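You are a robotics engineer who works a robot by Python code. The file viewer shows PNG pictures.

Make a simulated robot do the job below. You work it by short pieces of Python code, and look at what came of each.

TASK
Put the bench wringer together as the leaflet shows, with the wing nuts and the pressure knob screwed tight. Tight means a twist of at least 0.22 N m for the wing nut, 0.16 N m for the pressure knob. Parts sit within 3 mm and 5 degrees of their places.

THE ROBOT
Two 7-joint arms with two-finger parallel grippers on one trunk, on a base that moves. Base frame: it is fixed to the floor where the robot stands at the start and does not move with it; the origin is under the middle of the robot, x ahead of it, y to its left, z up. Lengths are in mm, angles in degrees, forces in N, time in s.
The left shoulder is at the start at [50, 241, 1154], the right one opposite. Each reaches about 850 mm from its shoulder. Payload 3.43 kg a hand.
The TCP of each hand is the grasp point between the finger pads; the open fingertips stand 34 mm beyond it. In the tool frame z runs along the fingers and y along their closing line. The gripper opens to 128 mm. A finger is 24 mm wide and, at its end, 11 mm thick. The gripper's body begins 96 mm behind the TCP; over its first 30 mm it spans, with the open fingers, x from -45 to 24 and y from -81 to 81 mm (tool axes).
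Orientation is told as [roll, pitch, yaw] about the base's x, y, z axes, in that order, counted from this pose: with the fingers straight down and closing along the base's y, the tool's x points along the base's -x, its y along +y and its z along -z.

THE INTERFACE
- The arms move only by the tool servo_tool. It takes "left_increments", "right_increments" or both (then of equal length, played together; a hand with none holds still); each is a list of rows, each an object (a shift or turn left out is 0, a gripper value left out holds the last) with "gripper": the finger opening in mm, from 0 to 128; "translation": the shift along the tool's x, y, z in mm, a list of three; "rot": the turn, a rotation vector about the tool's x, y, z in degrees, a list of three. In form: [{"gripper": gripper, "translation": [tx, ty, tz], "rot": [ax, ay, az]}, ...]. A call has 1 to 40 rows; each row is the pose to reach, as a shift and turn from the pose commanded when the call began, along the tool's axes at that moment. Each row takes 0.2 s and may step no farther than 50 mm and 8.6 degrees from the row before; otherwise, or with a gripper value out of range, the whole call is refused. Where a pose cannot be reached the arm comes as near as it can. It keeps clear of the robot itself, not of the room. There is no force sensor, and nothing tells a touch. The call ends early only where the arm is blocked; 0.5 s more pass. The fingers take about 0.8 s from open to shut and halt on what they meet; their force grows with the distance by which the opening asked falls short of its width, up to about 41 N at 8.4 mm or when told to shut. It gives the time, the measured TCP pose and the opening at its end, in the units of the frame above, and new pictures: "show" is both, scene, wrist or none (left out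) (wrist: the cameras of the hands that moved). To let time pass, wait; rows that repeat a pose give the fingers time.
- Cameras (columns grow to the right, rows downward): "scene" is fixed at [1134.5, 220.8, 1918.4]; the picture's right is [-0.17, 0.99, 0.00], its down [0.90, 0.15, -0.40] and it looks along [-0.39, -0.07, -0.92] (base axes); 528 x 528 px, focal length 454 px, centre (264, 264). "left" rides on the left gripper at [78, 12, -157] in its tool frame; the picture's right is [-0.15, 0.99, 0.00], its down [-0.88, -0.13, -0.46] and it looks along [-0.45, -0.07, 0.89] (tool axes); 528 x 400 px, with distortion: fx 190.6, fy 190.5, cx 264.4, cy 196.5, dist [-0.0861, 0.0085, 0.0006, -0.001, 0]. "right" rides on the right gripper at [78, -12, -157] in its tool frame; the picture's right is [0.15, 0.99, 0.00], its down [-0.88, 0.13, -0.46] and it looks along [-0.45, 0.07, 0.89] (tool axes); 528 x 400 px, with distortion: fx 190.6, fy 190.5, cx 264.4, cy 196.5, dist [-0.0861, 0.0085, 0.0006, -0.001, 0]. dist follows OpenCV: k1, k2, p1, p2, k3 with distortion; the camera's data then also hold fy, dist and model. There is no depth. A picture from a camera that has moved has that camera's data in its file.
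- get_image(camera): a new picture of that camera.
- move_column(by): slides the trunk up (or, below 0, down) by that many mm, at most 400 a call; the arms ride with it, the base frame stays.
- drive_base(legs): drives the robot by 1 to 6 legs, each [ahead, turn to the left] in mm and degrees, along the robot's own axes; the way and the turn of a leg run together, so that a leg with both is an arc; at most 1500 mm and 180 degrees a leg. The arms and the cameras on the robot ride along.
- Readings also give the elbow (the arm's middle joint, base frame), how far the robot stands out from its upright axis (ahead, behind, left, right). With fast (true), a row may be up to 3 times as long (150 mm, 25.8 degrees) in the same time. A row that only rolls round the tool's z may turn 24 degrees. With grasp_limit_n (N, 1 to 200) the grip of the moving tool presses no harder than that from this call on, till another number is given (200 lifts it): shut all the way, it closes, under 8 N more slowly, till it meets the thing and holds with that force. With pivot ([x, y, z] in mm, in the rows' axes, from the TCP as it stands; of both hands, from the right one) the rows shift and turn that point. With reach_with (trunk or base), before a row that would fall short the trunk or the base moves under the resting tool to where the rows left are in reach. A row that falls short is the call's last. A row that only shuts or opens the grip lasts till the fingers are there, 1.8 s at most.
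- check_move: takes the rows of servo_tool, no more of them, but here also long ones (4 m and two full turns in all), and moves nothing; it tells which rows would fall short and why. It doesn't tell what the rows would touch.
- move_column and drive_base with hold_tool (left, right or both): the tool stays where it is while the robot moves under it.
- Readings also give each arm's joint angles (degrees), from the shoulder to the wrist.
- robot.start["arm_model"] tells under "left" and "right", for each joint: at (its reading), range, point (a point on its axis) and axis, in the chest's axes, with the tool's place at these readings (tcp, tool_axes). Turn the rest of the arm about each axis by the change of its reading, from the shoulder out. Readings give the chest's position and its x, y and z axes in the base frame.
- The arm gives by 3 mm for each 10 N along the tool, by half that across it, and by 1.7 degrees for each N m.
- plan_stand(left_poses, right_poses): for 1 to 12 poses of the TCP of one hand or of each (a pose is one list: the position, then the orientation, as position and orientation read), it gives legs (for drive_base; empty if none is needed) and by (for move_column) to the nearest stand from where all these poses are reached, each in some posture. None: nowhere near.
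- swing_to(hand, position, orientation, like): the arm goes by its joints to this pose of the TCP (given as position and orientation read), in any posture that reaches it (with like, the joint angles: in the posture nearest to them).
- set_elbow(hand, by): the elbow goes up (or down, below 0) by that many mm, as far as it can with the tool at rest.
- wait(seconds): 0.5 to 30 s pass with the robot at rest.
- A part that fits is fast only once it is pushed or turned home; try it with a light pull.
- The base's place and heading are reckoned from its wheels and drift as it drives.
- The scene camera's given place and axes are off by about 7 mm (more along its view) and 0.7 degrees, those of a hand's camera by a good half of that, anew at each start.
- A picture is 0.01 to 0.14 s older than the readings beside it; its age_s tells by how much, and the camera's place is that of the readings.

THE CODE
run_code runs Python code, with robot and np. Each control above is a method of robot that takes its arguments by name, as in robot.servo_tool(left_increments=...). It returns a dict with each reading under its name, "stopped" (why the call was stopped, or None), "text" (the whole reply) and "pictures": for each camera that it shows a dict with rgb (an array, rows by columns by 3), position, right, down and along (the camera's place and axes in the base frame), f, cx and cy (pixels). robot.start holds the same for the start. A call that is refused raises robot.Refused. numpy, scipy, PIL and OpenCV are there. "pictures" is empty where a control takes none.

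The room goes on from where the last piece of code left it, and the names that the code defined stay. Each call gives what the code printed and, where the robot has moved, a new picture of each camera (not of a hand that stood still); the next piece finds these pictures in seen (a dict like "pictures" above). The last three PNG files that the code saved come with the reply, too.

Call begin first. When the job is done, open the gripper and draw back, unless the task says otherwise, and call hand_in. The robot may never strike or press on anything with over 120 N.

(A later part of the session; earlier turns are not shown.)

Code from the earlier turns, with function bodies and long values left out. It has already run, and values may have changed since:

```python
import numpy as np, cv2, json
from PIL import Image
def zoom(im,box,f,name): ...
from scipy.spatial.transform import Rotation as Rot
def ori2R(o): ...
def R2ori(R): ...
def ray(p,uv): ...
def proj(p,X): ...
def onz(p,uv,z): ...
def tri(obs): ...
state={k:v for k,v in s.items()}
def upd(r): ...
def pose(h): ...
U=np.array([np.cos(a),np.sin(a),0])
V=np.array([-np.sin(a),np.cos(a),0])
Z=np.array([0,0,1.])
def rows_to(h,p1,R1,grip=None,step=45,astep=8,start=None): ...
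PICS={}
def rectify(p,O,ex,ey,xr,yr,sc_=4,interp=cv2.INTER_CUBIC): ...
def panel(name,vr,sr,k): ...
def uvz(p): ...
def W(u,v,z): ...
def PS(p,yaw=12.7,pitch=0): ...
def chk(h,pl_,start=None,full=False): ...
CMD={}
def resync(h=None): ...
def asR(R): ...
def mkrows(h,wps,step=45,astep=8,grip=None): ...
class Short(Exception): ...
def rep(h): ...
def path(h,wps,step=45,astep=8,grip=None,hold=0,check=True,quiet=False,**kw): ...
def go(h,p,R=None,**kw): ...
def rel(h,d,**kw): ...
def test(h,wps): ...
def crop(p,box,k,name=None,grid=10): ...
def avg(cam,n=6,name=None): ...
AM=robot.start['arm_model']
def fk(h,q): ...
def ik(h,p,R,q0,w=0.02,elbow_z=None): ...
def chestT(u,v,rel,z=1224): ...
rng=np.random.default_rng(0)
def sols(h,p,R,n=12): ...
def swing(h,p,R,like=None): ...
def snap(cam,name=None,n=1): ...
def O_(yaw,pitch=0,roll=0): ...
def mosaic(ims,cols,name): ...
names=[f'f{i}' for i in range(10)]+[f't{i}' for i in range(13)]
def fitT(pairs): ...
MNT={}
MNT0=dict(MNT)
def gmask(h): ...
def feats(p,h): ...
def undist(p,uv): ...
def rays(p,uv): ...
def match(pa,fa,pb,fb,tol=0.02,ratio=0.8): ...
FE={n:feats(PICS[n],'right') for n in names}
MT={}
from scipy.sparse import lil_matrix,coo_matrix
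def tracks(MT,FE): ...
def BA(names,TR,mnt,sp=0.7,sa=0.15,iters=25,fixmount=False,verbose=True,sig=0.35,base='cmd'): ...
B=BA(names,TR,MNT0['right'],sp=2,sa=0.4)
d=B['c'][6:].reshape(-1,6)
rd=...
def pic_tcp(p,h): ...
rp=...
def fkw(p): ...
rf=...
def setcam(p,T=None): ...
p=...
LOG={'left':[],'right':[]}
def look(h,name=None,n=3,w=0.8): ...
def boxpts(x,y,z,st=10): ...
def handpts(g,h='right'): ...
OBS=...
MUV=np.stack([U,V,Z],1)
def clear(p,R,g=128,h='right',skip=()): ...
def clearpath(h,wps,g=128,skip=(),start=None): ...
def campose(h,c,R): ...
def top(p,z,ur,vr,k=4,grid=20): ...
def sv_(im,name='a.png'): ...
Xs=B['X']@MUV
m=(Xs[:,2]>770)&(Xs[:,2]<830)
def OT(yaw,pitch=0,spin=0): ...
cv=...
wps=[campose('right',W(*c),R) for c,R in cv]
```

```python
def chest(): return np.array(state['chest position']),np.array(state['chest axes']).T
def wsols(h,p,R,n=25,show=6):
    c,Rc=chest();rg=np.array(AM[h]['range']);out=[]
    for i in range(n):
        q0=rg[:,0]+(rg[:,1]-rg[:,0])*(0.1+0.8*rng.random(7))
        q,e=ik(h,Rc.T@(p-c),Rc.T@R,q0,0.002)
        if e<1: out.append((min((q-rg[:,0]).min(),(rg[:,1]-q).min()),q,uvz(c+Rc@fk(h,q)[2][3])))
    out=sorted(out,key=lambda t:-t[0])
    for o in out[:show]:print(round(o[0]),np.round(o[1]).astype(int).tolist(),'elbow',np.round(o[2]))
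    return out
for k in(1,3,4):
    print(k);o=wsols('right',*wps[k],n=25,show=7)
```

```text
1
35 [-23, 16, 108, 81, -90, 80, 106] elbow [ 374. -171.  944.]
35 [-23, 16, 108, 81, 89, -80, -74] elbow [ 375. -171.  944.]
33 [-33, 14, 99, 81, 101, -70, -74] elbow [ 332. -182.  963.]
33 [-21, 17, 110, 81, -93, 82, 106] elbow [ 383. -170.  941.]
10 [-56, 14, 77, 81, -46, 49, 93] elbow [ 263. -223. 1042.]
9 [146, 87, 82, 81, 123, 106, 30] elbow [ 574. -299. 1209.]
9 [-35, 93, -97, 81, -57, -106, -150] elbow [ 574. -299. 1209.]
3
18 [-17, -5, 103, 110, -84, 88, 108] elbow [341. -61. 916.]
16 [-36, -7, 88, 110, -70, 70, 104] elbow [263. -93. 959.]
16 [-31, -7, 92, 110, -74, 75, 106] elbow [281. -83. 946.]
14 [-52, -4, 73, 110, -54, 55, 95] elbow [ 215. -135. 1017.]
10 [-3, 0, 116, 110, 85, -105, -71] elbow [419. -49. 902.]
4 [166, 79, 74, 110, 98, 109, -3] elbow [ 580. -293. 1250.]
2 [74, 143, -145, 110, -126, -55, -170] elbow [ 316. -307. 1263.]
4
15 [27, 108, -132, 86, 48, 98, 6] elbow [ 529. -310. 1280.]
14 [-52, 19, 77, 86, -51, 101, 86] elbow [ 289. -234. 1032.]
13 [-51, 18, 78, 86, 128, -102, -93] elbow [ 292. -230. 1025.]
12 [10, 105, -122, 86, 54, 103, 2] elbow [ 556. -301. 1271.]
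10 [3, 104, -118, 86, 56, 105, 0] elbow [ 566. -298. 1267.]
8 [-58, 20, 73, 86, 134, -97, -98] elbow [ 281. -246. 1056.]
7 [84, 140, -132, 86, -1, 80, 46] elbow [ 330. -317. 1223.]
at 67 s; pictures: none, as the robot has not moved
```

```python
def safego(h,p,R=None,minc=12,g=None,skip=(),**kw):
    c=clearpath(h,[(p,R)],g if g is not None else state[h+'_gripper_width'],skip)[0]
    assert c[0]>=minc,c
    return go(h,p,R,**kw)
k=0
for p_,R in (((700,-400,1000),OT(0,-20)),((700,-400,1000),OT(0,20)),((720,-400,1000),OT(90,-35)),((720,-400,1000),OT(-90,-25)),((760,-350,1000),OT(180-10,-30,170))):
    try:
        safego('right',W(*p_),R);look('right',f'c{k}');k+=1
    except Short as e:print(e)
mosaic([PICS[f'c{i}']['rgb'][:270] for i in range(k)],3,'a.png')
```

```text
right uvz [ 700.7 -398.8 1000.6] ori [ -0.1 -19.9  12.7] err [0.7 1.2 0.6] [-0.1  0.1 -0. ] grip 127.9 j [88, 141, -87, 100, 96, -72, -13]
right uvz [ 699.9 -400.4  999.7] ori [ 0.  20.  12.5] err [-0.1 -0.4 -0.3] [-0.  -0.  -0.2] grip 127.9 j [67, 112, -78, 72, 97, -104, -11]
right uvz [ 720.  -399.7 1000.7] ori [  0.  -35.2 102.8] err [-0.   0.3  0.7] [0.2 0.  0.1] grip 127.9 j [96, 108, -96, 38, 117, -110, -127]
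right hand would fall short: row 23 (row 23: joint 6, 7 at its end (1 is at the shoulder); short by 2.0 mm and 140.0 degrees; another posture of the arm reaches the last pose; with reach_with the robot looks for a place from which the rows are in reach)
right uvz [ 760.4 -350.2 1000.6] ori [ 5.7 29.7 14.2] err [ 0.4 -0.2  0.6] [-0.1  0.2  0. ] grip 127.9 j [42, 93, -49, 52, 95, -116, -12]
at 80 s; pictures: scene, right, a.png
```

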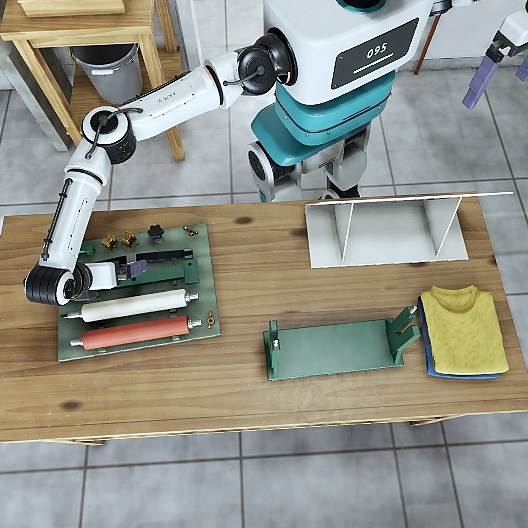

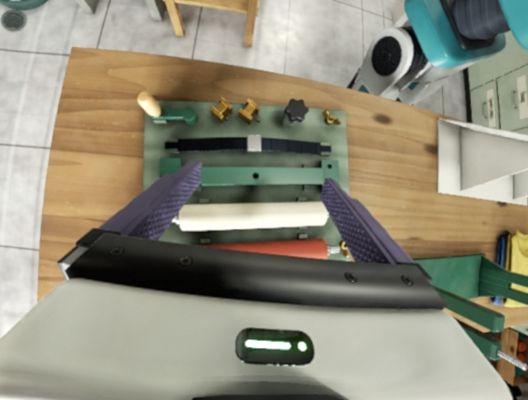

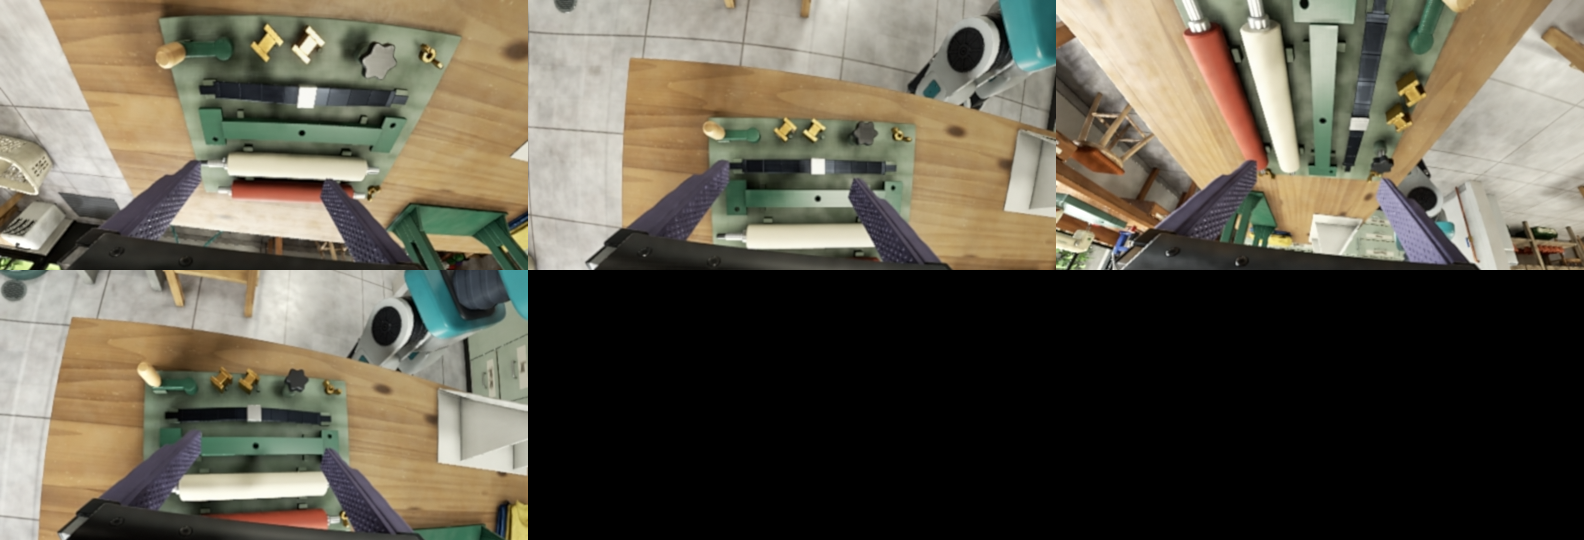

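```python
safego('right',W(680,-480,1080),OT(0,-15))
o=wsols('right',W(640,-500,1080),OT(0,-65),n=20,show=5)
```

```text
right uvz [ 681.2 -480.  1080.4] ori [ -0.2 -15.1  12.7] err [ 1.2 -0.   0.4] [-0.2 -0.1 -0.1] grip 127.9 j [66, 137, -79, 77, 116, -75, -31]
11 [-27, 36, 127, 84, 72, -104, -54] elbow [ 420. -252. 1010.]
8 [-58, 22, 107, 84, 108, -73, -54] elbow [ 285. -256. 1075.]
8 [-13, 110, -134, 84, 112, 107, 46] elbow [ 579. -278. 1313.]
6 [158, 140, -50, 84, -114, 109, 124] elbow [ 446. -252. 1010.]
6 [163, 71, 48, 84, 114, 109, 47] elbow [ 584. -277. 1305.]
at 81 s; pictures: scene, right
```

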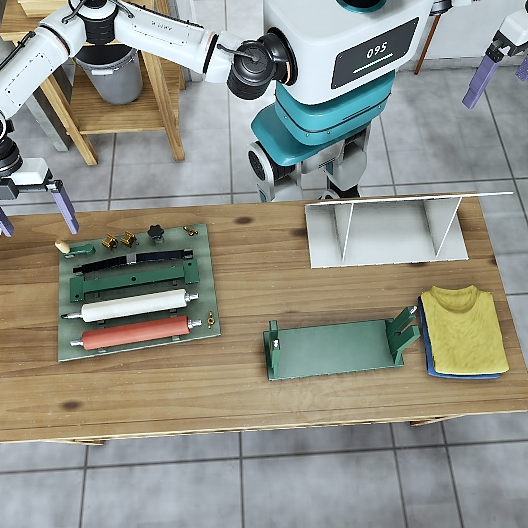

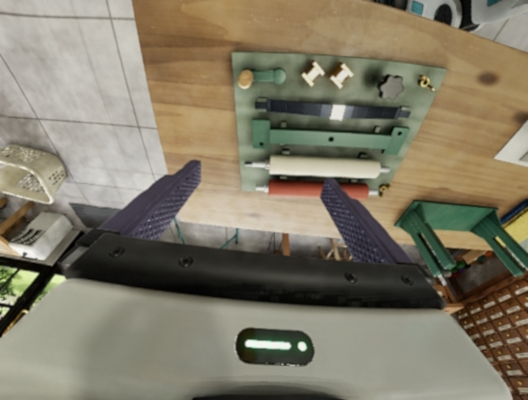

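```python
look('right','c4')
try:
    swing('right',W(640,-500,1080),OT(0,-65),like=[-42,28,117,84,90,-88,-54])
    print(test('right',wps[1:4]))
except robot.Refused as e: print(e)
```

```text
it found no way there; nothing moved
at 82 s; pictures: scene
```

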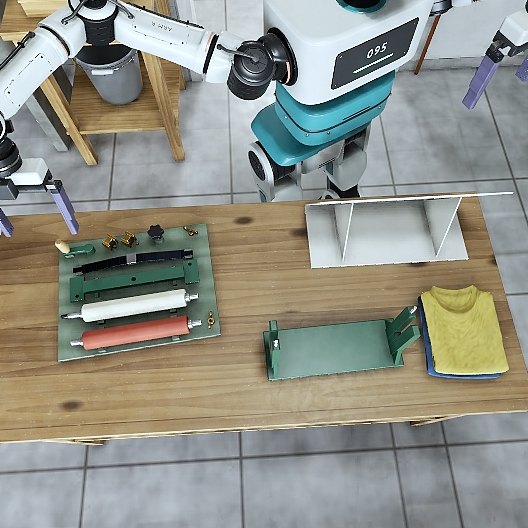

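```python
for c,R in (((540,-380,910),OT(-45,-68)),((520,-330,910),OT(-45,-68)),((530,-420,910),OT(-30,-68)),((590,-400,930),OT(-80,-62)),((520,-480,920),OT(-10,-60)),((560,-620,900),OT(40,-65)),((620,-640,900),OT(80,-70)),((520,-250,910),OT(-50,-68)),((500,-540,920),OT(10,-55))):
    p,R=campose('right',W(*c),R)
    print(c,np.round(uvz(p)),clear(p,R),test('right',[(p+50*Z,R),(p,R)])[:150])
```

```text
(540, -380, 910) [ 669. -495.  921.] (0, 'crank') right hand would fall short: row 2, 3, 4 (row 2: joint 1, 2 at its end (1 is at the shoulder); short by 15.0 mm and 10.0 degrees; another posture of t
(520, -330, 910) [ 649. -445.  921.] (0, 'crank') right hand would fall short: row 2, 3, 4 (row 2: joint 1, 2 at its end (1 is at the shoulder); short by 23.0 mm and 13.0 degrees; another posture of t
(530, -420, 910) [ 684. -498.  921.] (4, 'tray') right hand would fall short: row 2, 3, 4 (row 2: joint 1, 2 at its end (1 is at the shoulder); short by 8.0 mm and 4.0 degrees; another posture of the
(590, -400, 930) [ 630. -568.  923.] (24, 'tray') right hand would fall short: row 4, 5 (row 4: joint 1, 5 at its end (1 is at the shoulder); short by 16.0 mm and 10.0 degrees; another posture of the 
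(520, -480, 920) [ 691. -500.  907.] (9, 'tray') right hand would fall short: row 2, 3 (row 2: joint 2, 5 at its end (1 is at the shoulder); short by 24.0 mm and 10.0 degrees; another posture of the 
(560, -620, 900) [ 686. -501.  902.] (6, 'tray') right hand would fall short: row 3, 4 (row 3: the arm is stretched; short by 20.0 mm and 9.0 degrees; no clear posture reaches the last pose from here
(620, -640, 900) [ 640. -469.  917.] (22, 'crank') right hand would fall short: row 3, 4, 5 (row 3: joint 6 at its end (1 is at the shoulder); short by 20.0 mm and 16.0 degrees; no clear posture reache
(520, -250, 910) [ 638. -376.  921.] (4, 'tray') right hand would fall short: row 2, 3, 4 (row 2: joint 2, 6 at its end (1 is at the shoulder); short by 41.0 mm and 19.0 degrees; another posture of t
(500, -540, 920) [ 666. -501.  892.] (0, 'tray') every row is in reach
at 82 s; pictures: scene
```

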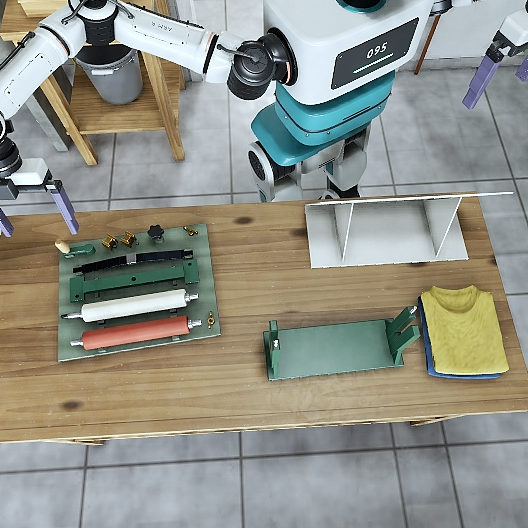

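```python
k=5
for c,R in (((500,-540,945),OT(10,-55)),((520,-575,925),OT(25,-62)),((550,-600,925),OT(45,-62)),((500,-440,960),OT(10,-48)),((520,-370,980),OT(15,-42))):
    p,R=campose('right',W(*c),R)
    print(c,np.round(uvz(p)),clearpath('right',[(p,R)]))
    try:
        safego('right',p,R);look('right',f'c{k}');k+=1
    except (Short,AssertionError) as e:print(str(e)[:200])
mosaic([PICS[f'c{i}']['rgb'][:270] for i in range(5,k)],3,'a.png')
```

```text
(500, -540, 945) [ 666. -501.  917.] [(17, 'tray')]
right uvz [ 668.  -500.6  915.1] ori [  0.  -55.1  22.8] err [ 1.9 -0.  -1.5] [ 0.  -0.1  0.1] grip 127.9 j [107, 146, -111, 63, 141, -57, -88]
(520, -575, 925) [ 672. -493.  918.] [(17, 'tray')]
right uvz [ 672.7 -492.3  917.7] ori [ -1.  -62.2  38.5] err [0.5 0.7 0.1] [-0.2 -0.4 -0.1] grip 127.9 j [117, 136, -112, 37, 143, -82, -105]
(550, -600, 925) [ 665. -471.  918.] [(21, 'tray')]
right hand would fall short: row 2, 3 (row 2: the arm is stretched; short by 4.0 mm and 3.0 degrees; the last pose is in reach with the trunk moved by -100.0 mm; with reach_with the robot looks for a 
(500, -440, 960) [ 661. -401.  911.] [(9, 'tray')]
(9, 'tray')
(520, -370, 980) [ 672. -319.  914.] [(11, 'tray')]
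(11, 'tray')
at 86 s; pictures: scene, right, a.png
```

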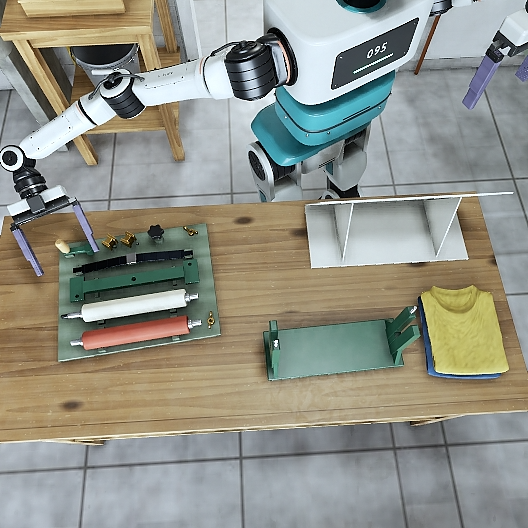

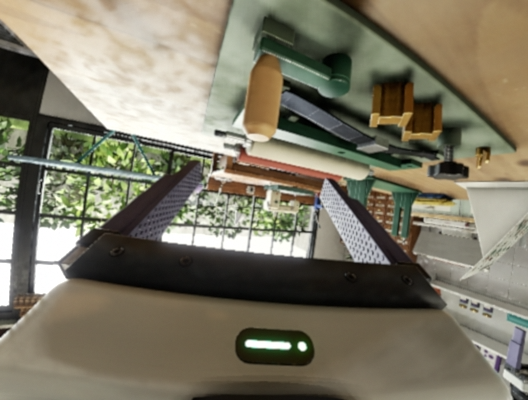

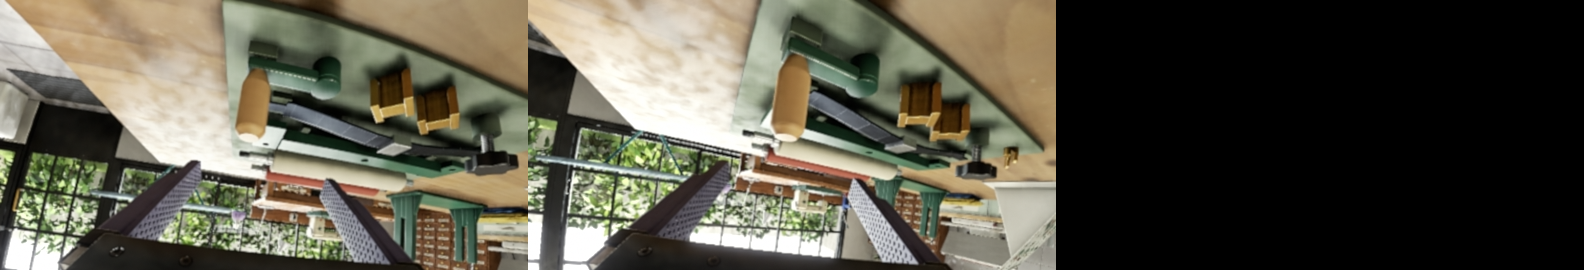

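```python
def view(p,X,half=60,px=700,up=Z):
    # virtual pinhole aimed at X, 'half' mm half-width at X
    d=np.array(X)-p['position'];d/=np.linalg.norm(d);ex=np.cross(d,up);ex/=np.linalg.norm(ex);ey=np.cross(d,ex)
    return rectify(p,X,ex,ey,(-half,half),(-half,half),px/2/half)
for c,R in (((500,-440,975),OT(10,-48)),((520,-370,995),OT(15,-42))):
    p,R=campose('right',W(*c),R)
    try:
        safego('right',p,R);look('right',f'c{k}');k+=1
    except (Short,AssertionError) as e:print(str(e)[:200])
mosaic([view(PICS['c5'],W(628,-497,835)),view(PICS['c6'],W(628,-497,835)),view(PICS['c5'],W(605,-390,825)),view(PICS['c6'],W(605,-390,825))],2,'a.png')
mosaic([view(PICS['c5'],W(595,-250,835),80),view(PICS[f'c{k-1}'],W(595,-250,835),80)],2,'b.png')
```

```text
right hand would fall short: row 3 (row 3: joint 2, 5 at its end (1 is at the shoulder); short by 32.0 mm and 7.0 degrees; another posture of the arm reaches the last pose; with reach_with the robot l
right hand would fall short: row 3, 4 (row 3: joint 2, 5 at its end (1 is at the shoulder); short by 22.0 mm and 3.0 degrees; another posture of the arm reaches the last pose; with reach_with the robo
at 86 s; pictures: scene, a.png, b.png
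```

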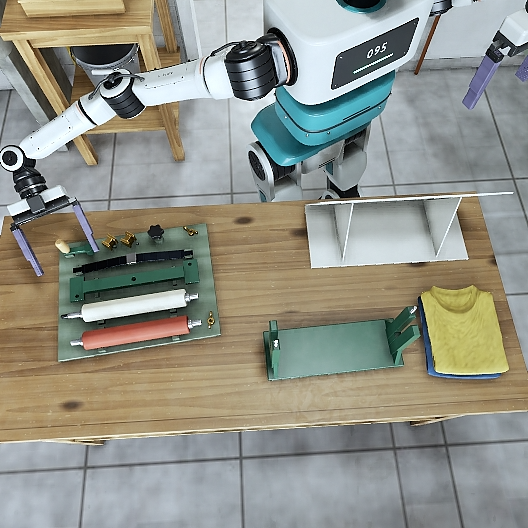

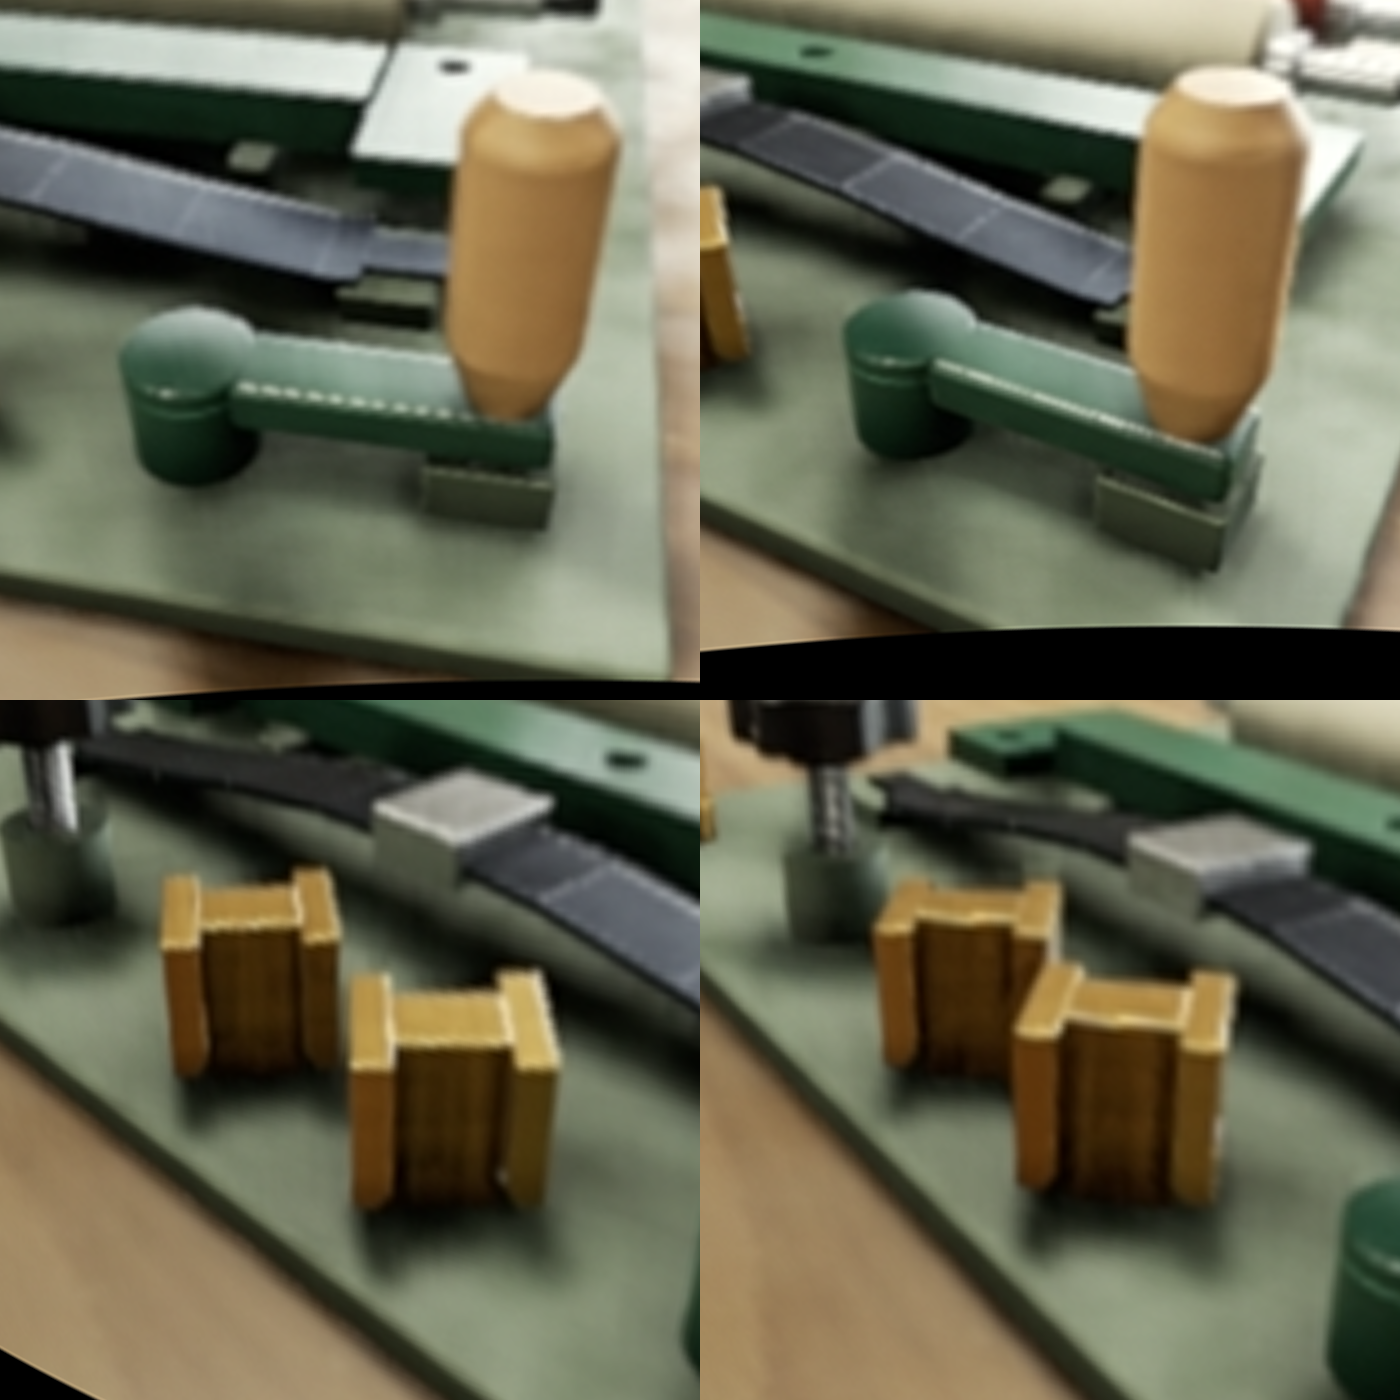

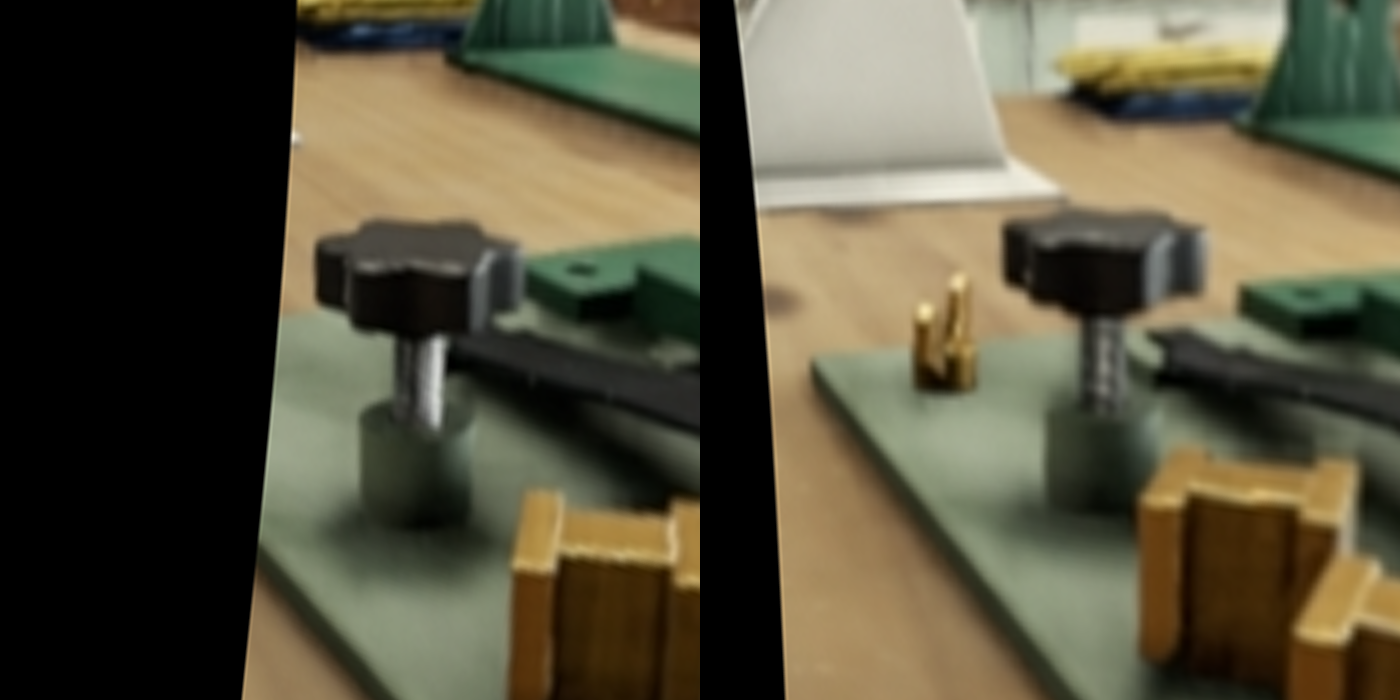

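```python
safego('right',W(690,-470,1000),OT(20,-30));look('right','c7')
safego('right',W(740,-330,1020),OT(45,-25));look('right','c8')
safego('right',W(800,-200,1060),OT(60,-30));look('right','c9')
import inspect
src_names=names
cn=[f'c{i}' for i in range(10)]
def BA2(names,TR,mnt,iters=25,fixmount=False,sig=0.35,hand='right',intr=False):
    idx={n:i for i,n in enumerate(names)};nv=len(names);X=[];ob=[]
    for t in TR:
        t=[o for o in t if o[0] in idx]
        if len(t)<2:continue
        x,e=tri([(PICS[n],uv) for n,uv in t])
        ds=[(x-PICS[n]['position'])@PICS[n]['along'] for n,uv in t]
        if min(ds)<60 or np.max(e/np.array(ds))>0.03 or max(ds)>3000:continue
        for n,uv in t:ob.append((idx[n],len(X),*undist(PICS[n],uv)[0]))
        X.append(x)
    X=np.array(X);ob=np.array(ob);vi=ob[:,0].astype(int);pi=ob[:,1].astype(int);q=ob[:,2:]
    Pt=np.array([PICS[n]['cmd'][0] for n in names]);Rt=np.array([PICS[n]['cmd'][1] if 'rawcam' in PICS[n] else PICS[n]['R'] for n in names])
    M=10
    def cams(c):
        m=c[:6];d=c[M:].reshape(nv,6)
        Rv=Rot.from_rotvec(d[:,3:],degrees=True).as_matrix()@Rt
        return Pt+d[:,:3]+Rv@(mnt[0]+m[:3]),Rv@mnt[1]@Rot.from_rotvec(m[3:],degrees=True).as_matrix(),Pt+d[:,:3],Rv
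    def res(c,X):
        C,Rc=cams(c)[:2];y=np.einsum('nji,nj->ni',Rc[vi],X[pi]-C[vi]);y=y[:,:2]/y[:,2:]
        return (y*(1+c[6]/100+c[9]/100*(y**2).sum(1,keepdims=True))+c[7:9]/190.6-q)*190.6/sig
    c=np.zeros(M+6*nv)
    pw=np.concatenate([np.array([1/5]*3+[1/0.6]*3)*(1e4 if fixmount else 1),np.array([1,.5,.5,1.])*(1 if intr else 1e4)]+[np.array([1/0.4]*3+[1/0.08]*3) if 'rawcam' in PICS[n] else np.array([1/0.7]*3+[1/0.13]*3) for n in names])
    N=len(ob)
    for it in range(iters):
        r0=res(c,X);e=np.linalg.norm(r0,axis=1);k=max(1.3,8*0.7**it);w=1/(1+(e/k)**2)
        Jm=np.zeros((N,2,M));Jv=np.zeros((N,2,6));Jx=np.zeros((N,2,3))
        for a in range(M):c2=c.copy();c2[a]+=1e-3;Jm[:,:,a]=(res(c2,X)-r0)/1e-3
        for a in range(6):c2=c.copy();c2[M+a::6]+=1e-3;Jv[:,:,a]=(res(c2,X)-r0)/1e-3
        for a in range(3):X2=X.copy();X2[:,a]+=1e-2;Jx[:,:,a]=(res(c,X2)-r0)/1e-2
        sw=np.sqrt(w)[:,None,None];rr=np.repeat(np.arange(2*N).reshape(N,2,1),M+9,2)
        cc=np.concatenate([np.broadcast_to(np.arange(M),(N,M)),M+6*vi[:,None]+np.arange(6),len(c)+3*pi[:,None]+np.arange(3)],1)[:,None,:].repeat(2,1)
        J=coo_matrix(((np.concatenate([Jm,Jv,Jx],2)*sw).ravel(),(rr.ravel(),cc.ravel())),shape=(2*N,len(c)+X.size)).tocsc()
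        Jc,Jp=J[:,:len(c)],J[:,len(c):];rw=(r0*sw[:,:,0]).ravel()
        Hpp=np.zeros((len(X),3,3));np.add.at(Hpp,pi,np.einsum('nka,nkb->nab',Jx*sw,Jx*sw));Hi=np.linalg.inv(Hpp+1e-5*np.eye(3))
        Hcp=(Jc.T@Jp).toarray();T_=np.einsum('cpa,pab->cpb',Hcp.reshape(len(c),-1,3),Hi).reshape(len(c),-1)
        S_=(Jc.T@Jc).toarray()+np.diag(pw**2)-T_@Hcp.T;gp=Jp.T@rw
        dc=-np.linalg.solve(S_,Jc.T@rw+pw**2*c-T_@gp);c+=dc
        X=X-np.einsum('pab,pb->pa',Hi,(gp+Hcp.T@dc).reshape(-1,3))
    cov=np.linalg.inv(S_);e=np.linalg.norm(res(c,X),axis=1)*sig
    print('obs',N,'median px',round(np.median(e),2),'inl',np.mean(e<1).round(2),'mount',np.round(c[:M],2).tolist(),'sd',np.round(np.sqrt(np.diag(cov))[:M],2).tolist())
    return dict(c=c,d=c[M:].reshape(-1,6),X=X,cams=cams(c),e=e,pi=pi,vi=vi,names=names,mnt=(mnt[0]+c[:3],mnt[1]@Rot.from_rotvec(c[3:6],degrees=True).as_matrix()))
def addmatch(new,old,tol=0.01):
    for n in new:FE[n]=feats(PICS[n],PICS[n].get('hand','scene'))
    al=old+new
    for i,a_ in enumerate(al):
        for b_ in al[i+1:]:
            if b_ in new and np.linalg.norm(PICS[a_]['position']-PICS[b_]['position'])>20: MT[a_,b_]=match(PICS[a_],FE[a_],PICS[b_],FE[b_],tol)
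MT={};addmatch(names+cn,[],0.01)
TR=[t for t in tracks(MT,FE) if len(t)>=3];print(len(TR))
B=BA2(names+cn,TR,MNT0['right']);B2=BA2(names+cn,TR,MNT0['right'],intr=True)
for n,a_ in list(zip(names+cn,B['d']))[-10:]:print(n,np.round(a_,2).tolist(),np.sum(B['vi']==(names+cn).index(n)))
```

```text
right uvz [ 689.8 -470.8  999.7] ori [ -0.1 -29.8  32.8] err [-0.2 -0.8 -0.3] [-0.2  0.1  0.1] grip 127.9 j [77, 137, -97, 74, 131, -63, -66]
right uvz [ 740.7 -329.7 1020.9] ori [ -0.2 -24.9  57.7] err [0.7 0.3 0.9] [-0.2 -0.1 -0.1] grip 127.9 j [68, 133, -85, 94, 127, -65, -64]
right uvz [ 800.  -198.3 1058.4] ori [  0.1 -30.   72.6] err [-0.   1.7 -1.6] [ 0.   0.1 -0. ] grip 127.9 j [65, 122, -72, 101, 127, -67, -58]
1084
obs 4157 median px 0.29 inl 0.8 mount [-3.5, 1.81, 4.58, -0.16, 0.14, 0.27, 0.0, -0.0, -0.0, -0.0] sd [0.18, 0.18, 0.4, 0.03, 0.03, 0.03, 0.0, 0.0, 0.0, 0.0]
obs 4157 median px 0.28 inl 0.8 mount [-3.26, 1.37, 5.14, -0.1, 0.12, 0.25, 0.03, -0.43, -0.47, -0.05] sd [0.19, 0.19, 0.45, 0.04, 0.03, 0.03, 0.05, 0.06, 0.1, 0.02]
c0 [-0.42, 0.7, 0.74, -0.0, 0.13, -0.06] 186
c1 [0.11, -0.18, 0.07, -0.06, -0.05, -0.13] 159
c2 [-0.1, -0.0, 0.1, -0.02, 0.15, 0.06] 73
c3 [0.26, 0.17, -0.43, 0.0, -0.03, 0.01] 159
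c4 [0.11, -0.49, -0.39, -0.01, -0.04, -0.07] 235
c5 [0.15, -0.09, -0.07, 0.05, 0.04, -0.06] 12
c6 [0.1, -0.11, -0.02, -0.02, -0.01, -0.0] 4
c7 [-0.17, 0.22, -0.19, -0.13, -0.04, 0.07] 124
c8 [0.13, -0.08, 0.27, 0.09, -0.22, -0.12] 125
c9 [0.31, 0.28, -0.35, 0.07, 0.02, -0.09] 144
at 93 s; pictures: scene, right
```

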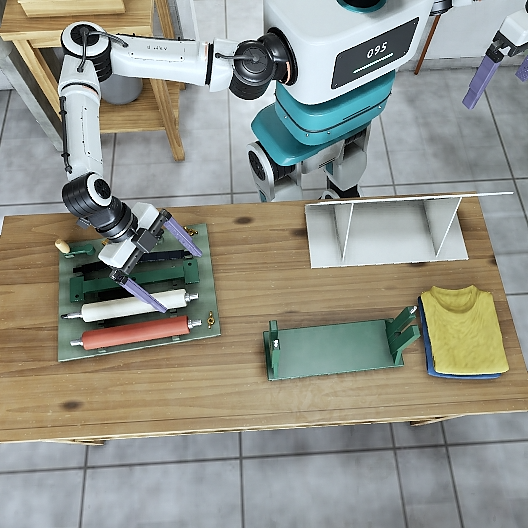

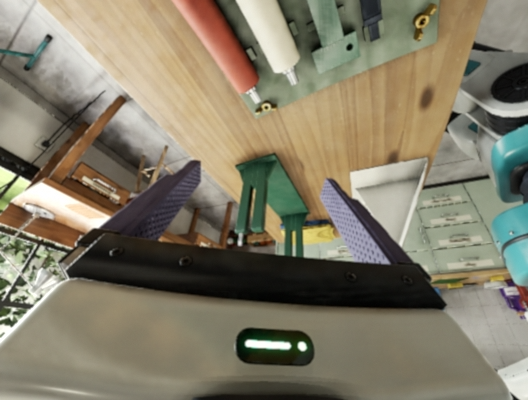

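```python
def fixpp(p):
    if not p.get('pp'):p['cx']-=0.5;p['cy']-=0.5;p['pp']=True
    return p
for p in PICS.values():fixpp(p)
_snap=snap
def snap(cam,name=None,n=1): return fixpp(_snap(cam,name,n))
def applyBA(B,h='right',mount=True):
    if mount:MNT[h]=B['mnt']
    for i,n in enumerate(B['names']):
        PICS[n]['T']=(B['cams'][2][i],B['cams'][3][i]);setcam(PICS[n])
B=BA2(names+cn,TR,MNT0['right']);applyBA(B)
def toolcam(p):
    q=dict(p);m=MNT[p['hand']];q['position']=m[0];q['right'],q['down'],q['along']=m[1].T;return q
def overlay(p,segs,box,k,color=(255,0,255),pts=None,grid=10):
    o=crop(p,box,k,None,grid)
    for sg in segs:
        sg=np.array(sg,float);P=np.vstack([np.linspace(sg[i],sg[i+1],6) for i in range(len(sg)-1)]) if len(sg)<20 else sg
        uv=(proj(p,P)-box[:2])*k
        if np.abs(uv).max()<1e5:cv2.polylines(o,[np.round(uv*16).astype(np.int32)],False,color,1,cv2.LINE_AA,4)
    if pts is not None:
        for uv in (proj(p,pts)-box[:2])*k:cv2.drawMarker(o,tuple(int(round(x)) for x in uv),(0,255,255),0,9,1)
    return o
p=toolcam(PICS['t11']);g=64
segs=[[(12,s_*g,-60),(12,s_*g,34),(-12,s_*g,34),(-12,s_*g,-60)] for s_ in(1,-1)]+[[(12,s_*g,34),(12,s_*(g+11),34)] for s_ in(1,-1)]
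p=toolcam(PICS['t6']);o1=overlay(p,segs,(130,140,230,240),7)
p=toolcam(PICS['f1']);o2=overlay(p,segs,(300,160,400,260),7);o1=overlay(p,segs,(130,140,230,240),7)
mosaic([o1,o2],2,'a.png')
Xs=B['X']@MUV;m=(Xs[:,2]>790)&(Xs[:,2]<815)&((Xs[:,1]>-110)|(Xs[:,0]<540));print('table',np.median(Xs[m,2]))
m=(Xs[:,2]>790)&(Xs[:,2]<815)&(Xs[:,1]<-170)&(Xs[:,0]>600)&(Xs[:,0]<860)&(Xs[:,1]>-520);print('tray',np.median(Xs[m,2]))
```

```text
obs 4154 median px 0.29 inl 0.8 mount [-3.38, 1.39, 5.08, -0.06, 0.09, 0.25, 0.0, -0.0, -0.0, -0.0] sd [0.18, 0.18, 0.39, 0.03, 0.03, 0.03, 0.0, 0.0, 0.0, 0.0]
table 800.3985500480934
tray 811.4296982653586
at 93 s; pictures: a.png
```

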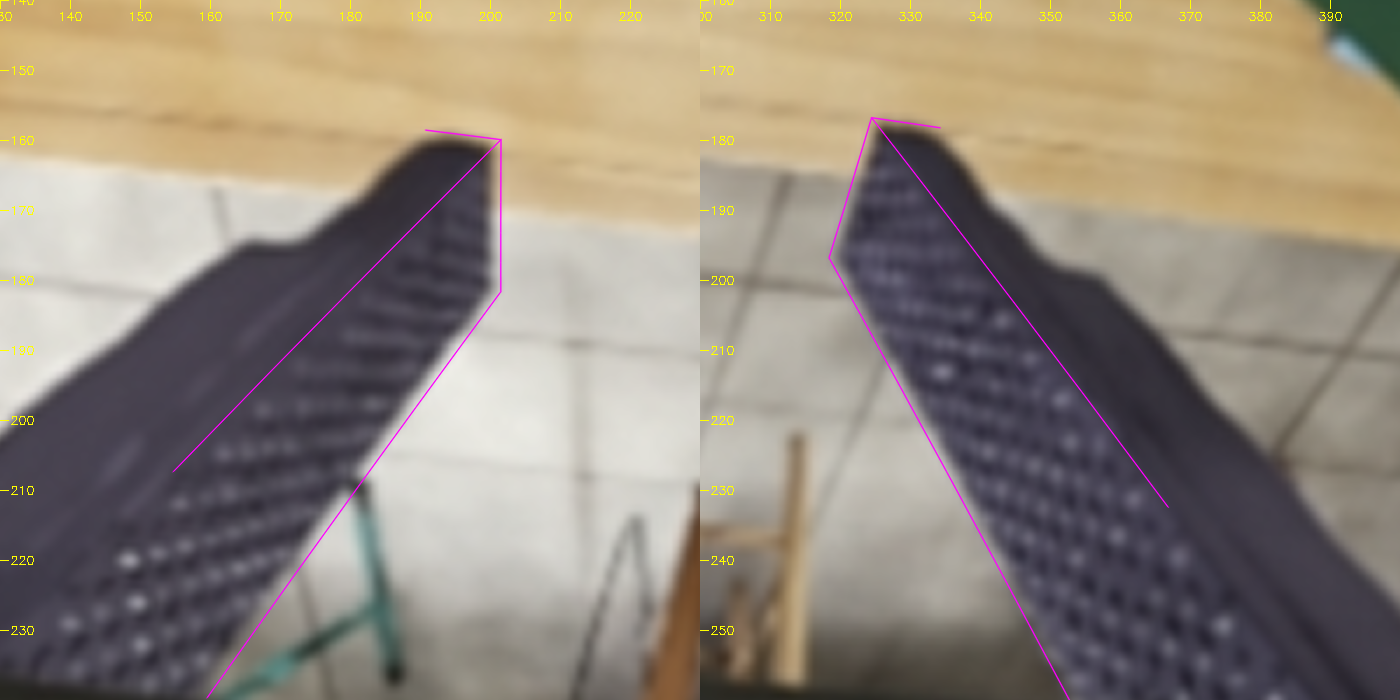

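```python
fv=[((900,-90,1060),OT(90,-30)),((905,10,1090),OT(90,-10)),((905,70,1090),OT(90,0)),((900,170,1040),OT(90,-20)),((890,310,1090),OT(90,-10)),((930,290,1090),OT(30,-15)),((900,300,1090),OT(-30,-10)),((900,220,1090),OT(-80,0)),((915,130,1030),OT(-80,-10)),((920,0,1090),OT(-70,-10)),((970,0,1090),OT(0,-15))]
wp=[(W(*p),R) for p,R in fv]
print(clearpath('right',wp));print(test('right',wp))
```

```text
[(41, 'frameR'), (5, 'frameR'), (14, 'frameR'), (43, 'frameR'), (3, 'frameL'), (14, 'frameL'), (28, 'frameL'), (16, 'frameL'), (40, 'frameL'), (0, 'frameR'), (14, 'frameR')]
every row is in reach
at 93 s; pictures: scene
```

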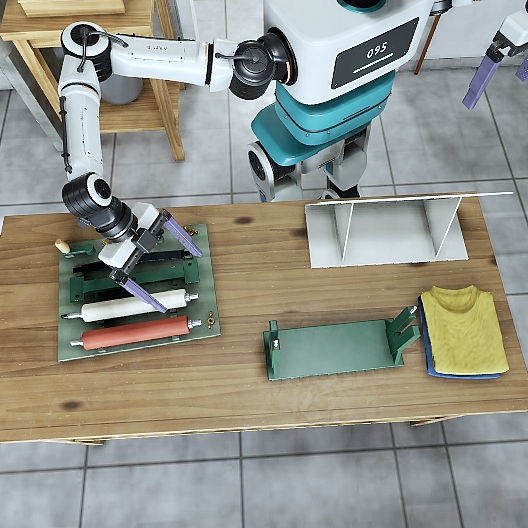

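```python
def side(p,v,ur,zr,k=4,grid=20,O=None,ex=None):
    o=rectify(p,v*V if O is None else O,U if ex is None else ex,Z,ur,(zr[1],zr[0]),k)
    for u in range(int(np.ceil(ur[0]/grid))*grid,int(ur[1]),grid):
        X=int((u-ur[0])*k);cv2.line(o,(X,0),(X,8),(255,255,0),1);cv2.putText(o,str(u),(X-12,20),0,0.38,(255,255,0),1)
    for z in range(int(np.ceil(zr[0]/grid))*grid,int(zr[1]),grid):
        Y=int((zr[1]-z)*k);cv2.line(o,(0,Y),(8,Y),(255,255,0),1);cv2.putText(o,str(z),(10,Y+4),0,0.38,(255,255,0),1)
    return o
mosaic([side(PICS['c9'],0,(840,990),(790,1050),3),side(PICS['f7'],0,(840,990),(790,1050),3),side(PICS['f1'],300,(830,980),(790,1050),3),side(PICS['f4'],300,(830,980),(790,1050),3)],4,'a.png')
mosaic([top(PICS[n],995,(860,970),(-40,40),4) for n in('f3','f4','f1','f9','f2')]+[top(PICS[n],995,(850,960),(260,340),4) for n in('f8','f7','f9','f5','f6')],5,'b.png')
```

```text
at 93 s; pictures: a.png, b.png
```

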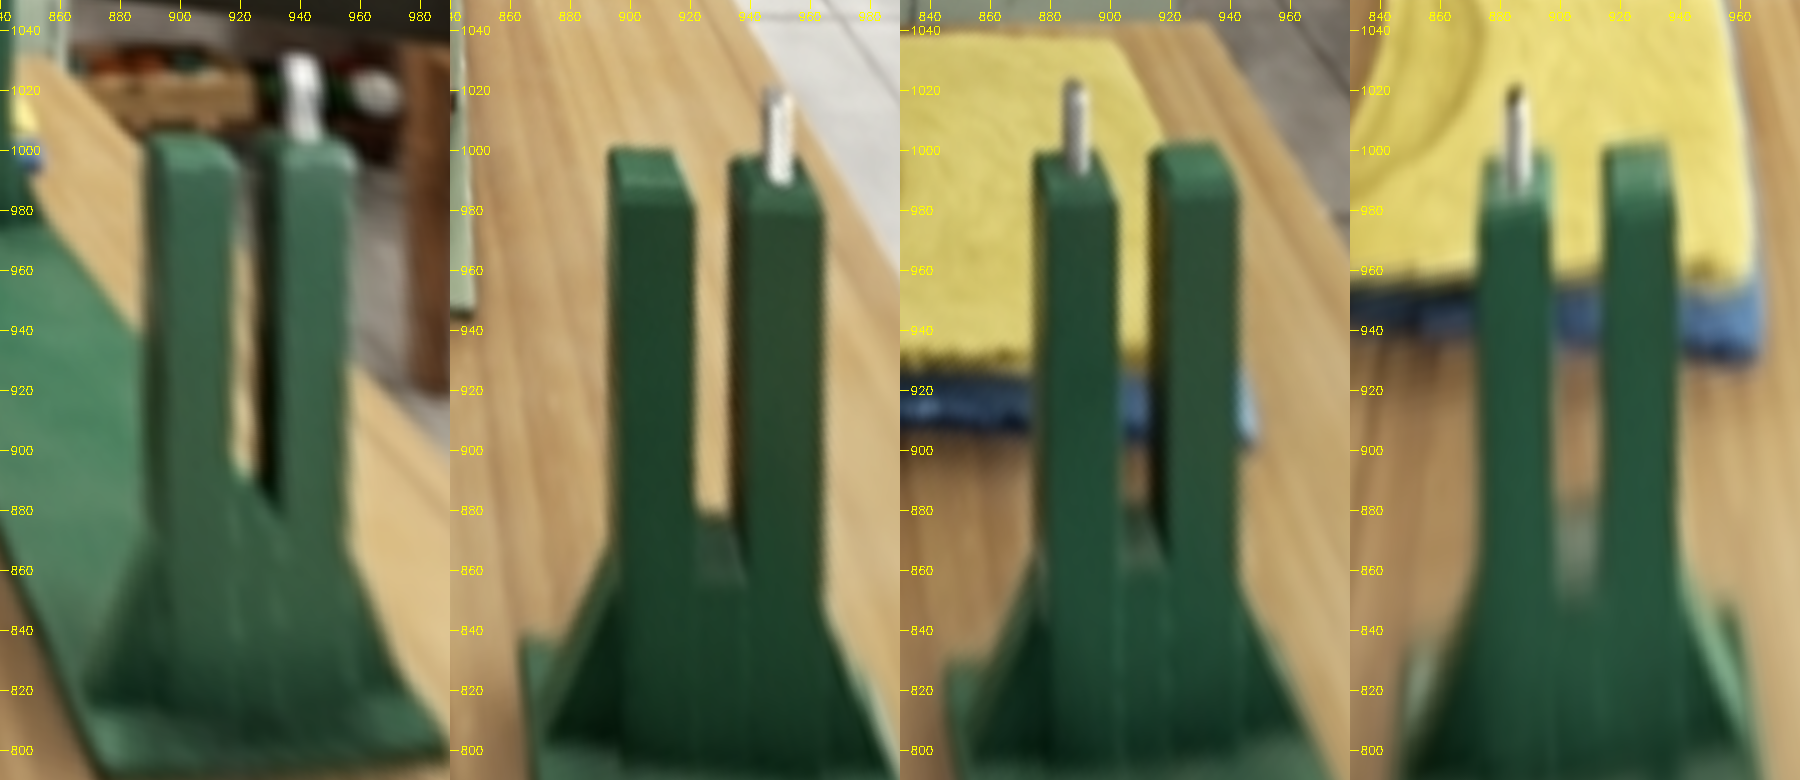

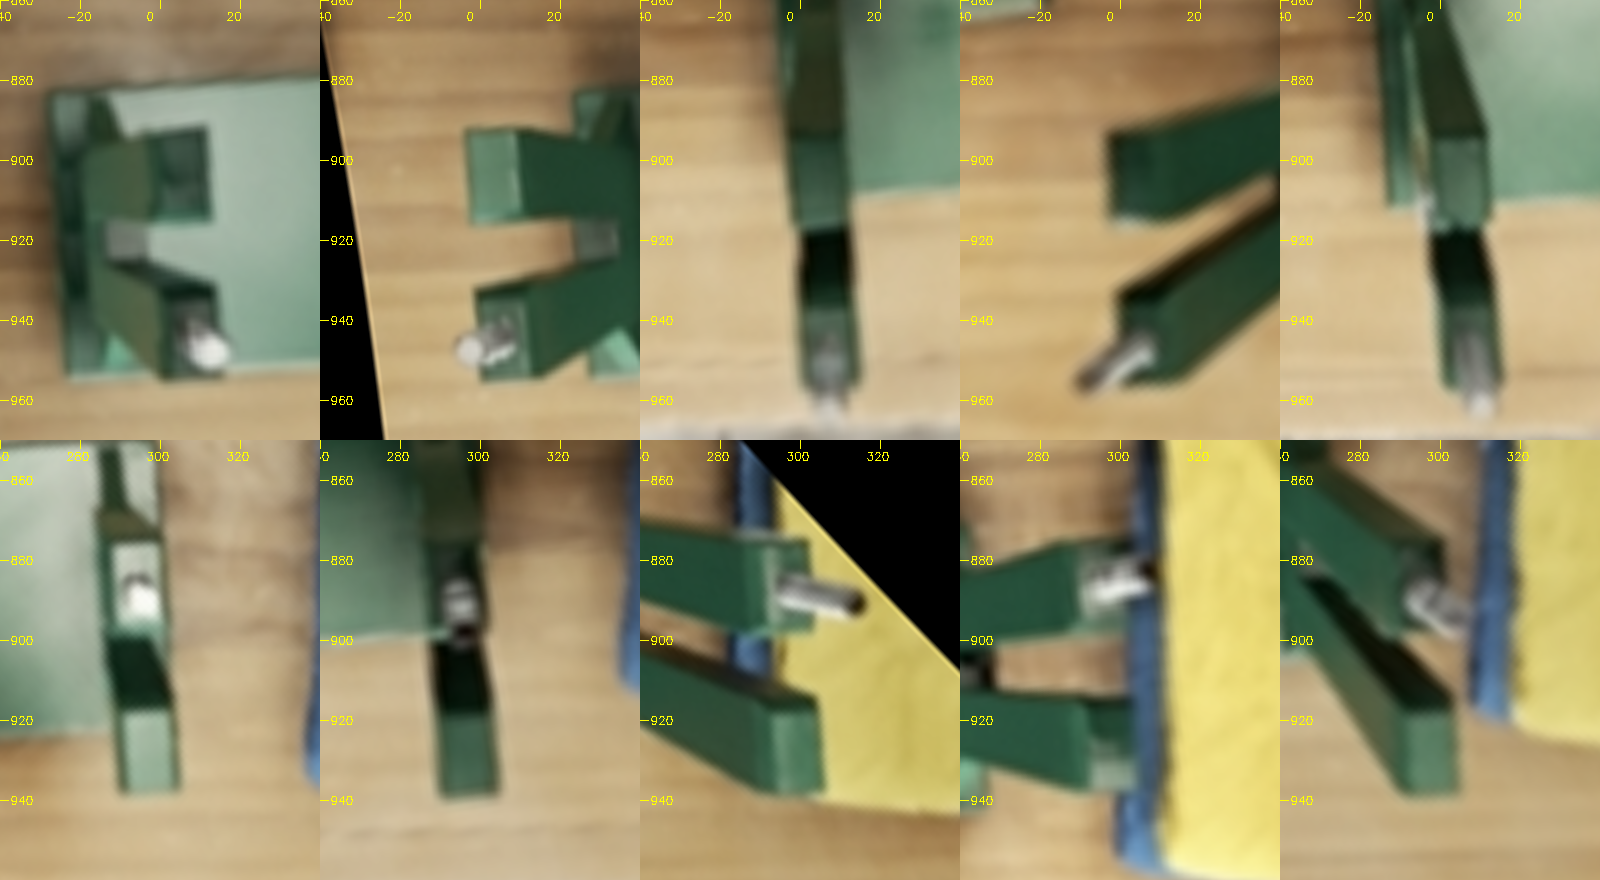

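```python
OBS['frameR']=((890,958),(-5,17),(800,1026));OBS['frameL']=((872,941),(285,307),(800,1026));OBS['fbase']=((845,985),(-20,320),(800,870))
fv=[((915,-40,1060),OT(90,-30)),((920,10,1040),OT(93,-10)),((920,70,1040),OT(93,0)),((912,200,1020),OT(93,-25)),((907,310,1040),OT(93,-10)),((907,300,1085),OT(93,-10)),((930,290,1085),OT(30,-15)),((900,300,1085),OT(-30,-10)),((905,240,1080),OT(-70,0)),((908,230,1030),OT(-80,0)),((918,100,1020),OT(-80,-20)),((922,0,1035),OT(-80,-10)),((922,0,1085),OT(-80,-10)),((970,0,1085),OT(0,-15))]
wp=[(W(*p),R) for p,R in fv]
print(clearpath('right',wp));print(test('right',wp))
for i,(p,R) in enumerate(wp):
    try:
        safego('right',p,R,quiet=True);look('right',f'g{i}')
    except (Short,AssertionError) as e:print(i,str(e)[:200])
gn=[f'g{i}' for i in range(len(wp)) if f'g{i}' in PICS]
mosaic([PICS[n]['rgb'][:270] for n in gn],3,'a.png')
```

```text
[(25, 'frameR'), (22, 'frameR'), (26, 'frameR'), (50, 'frameR'), (28, 'frameL'), (28, 'frameL'), (29, 'frameL'), (44, 'frameL'), (24, 'frameL'), (29, 'frameL'), (43, 'frameL'), (26, 'frameR'), (26, 'frameR'), (34, 'frameR')]
every row is in reach
at 122 s; pictures: scene, right, a.png
```

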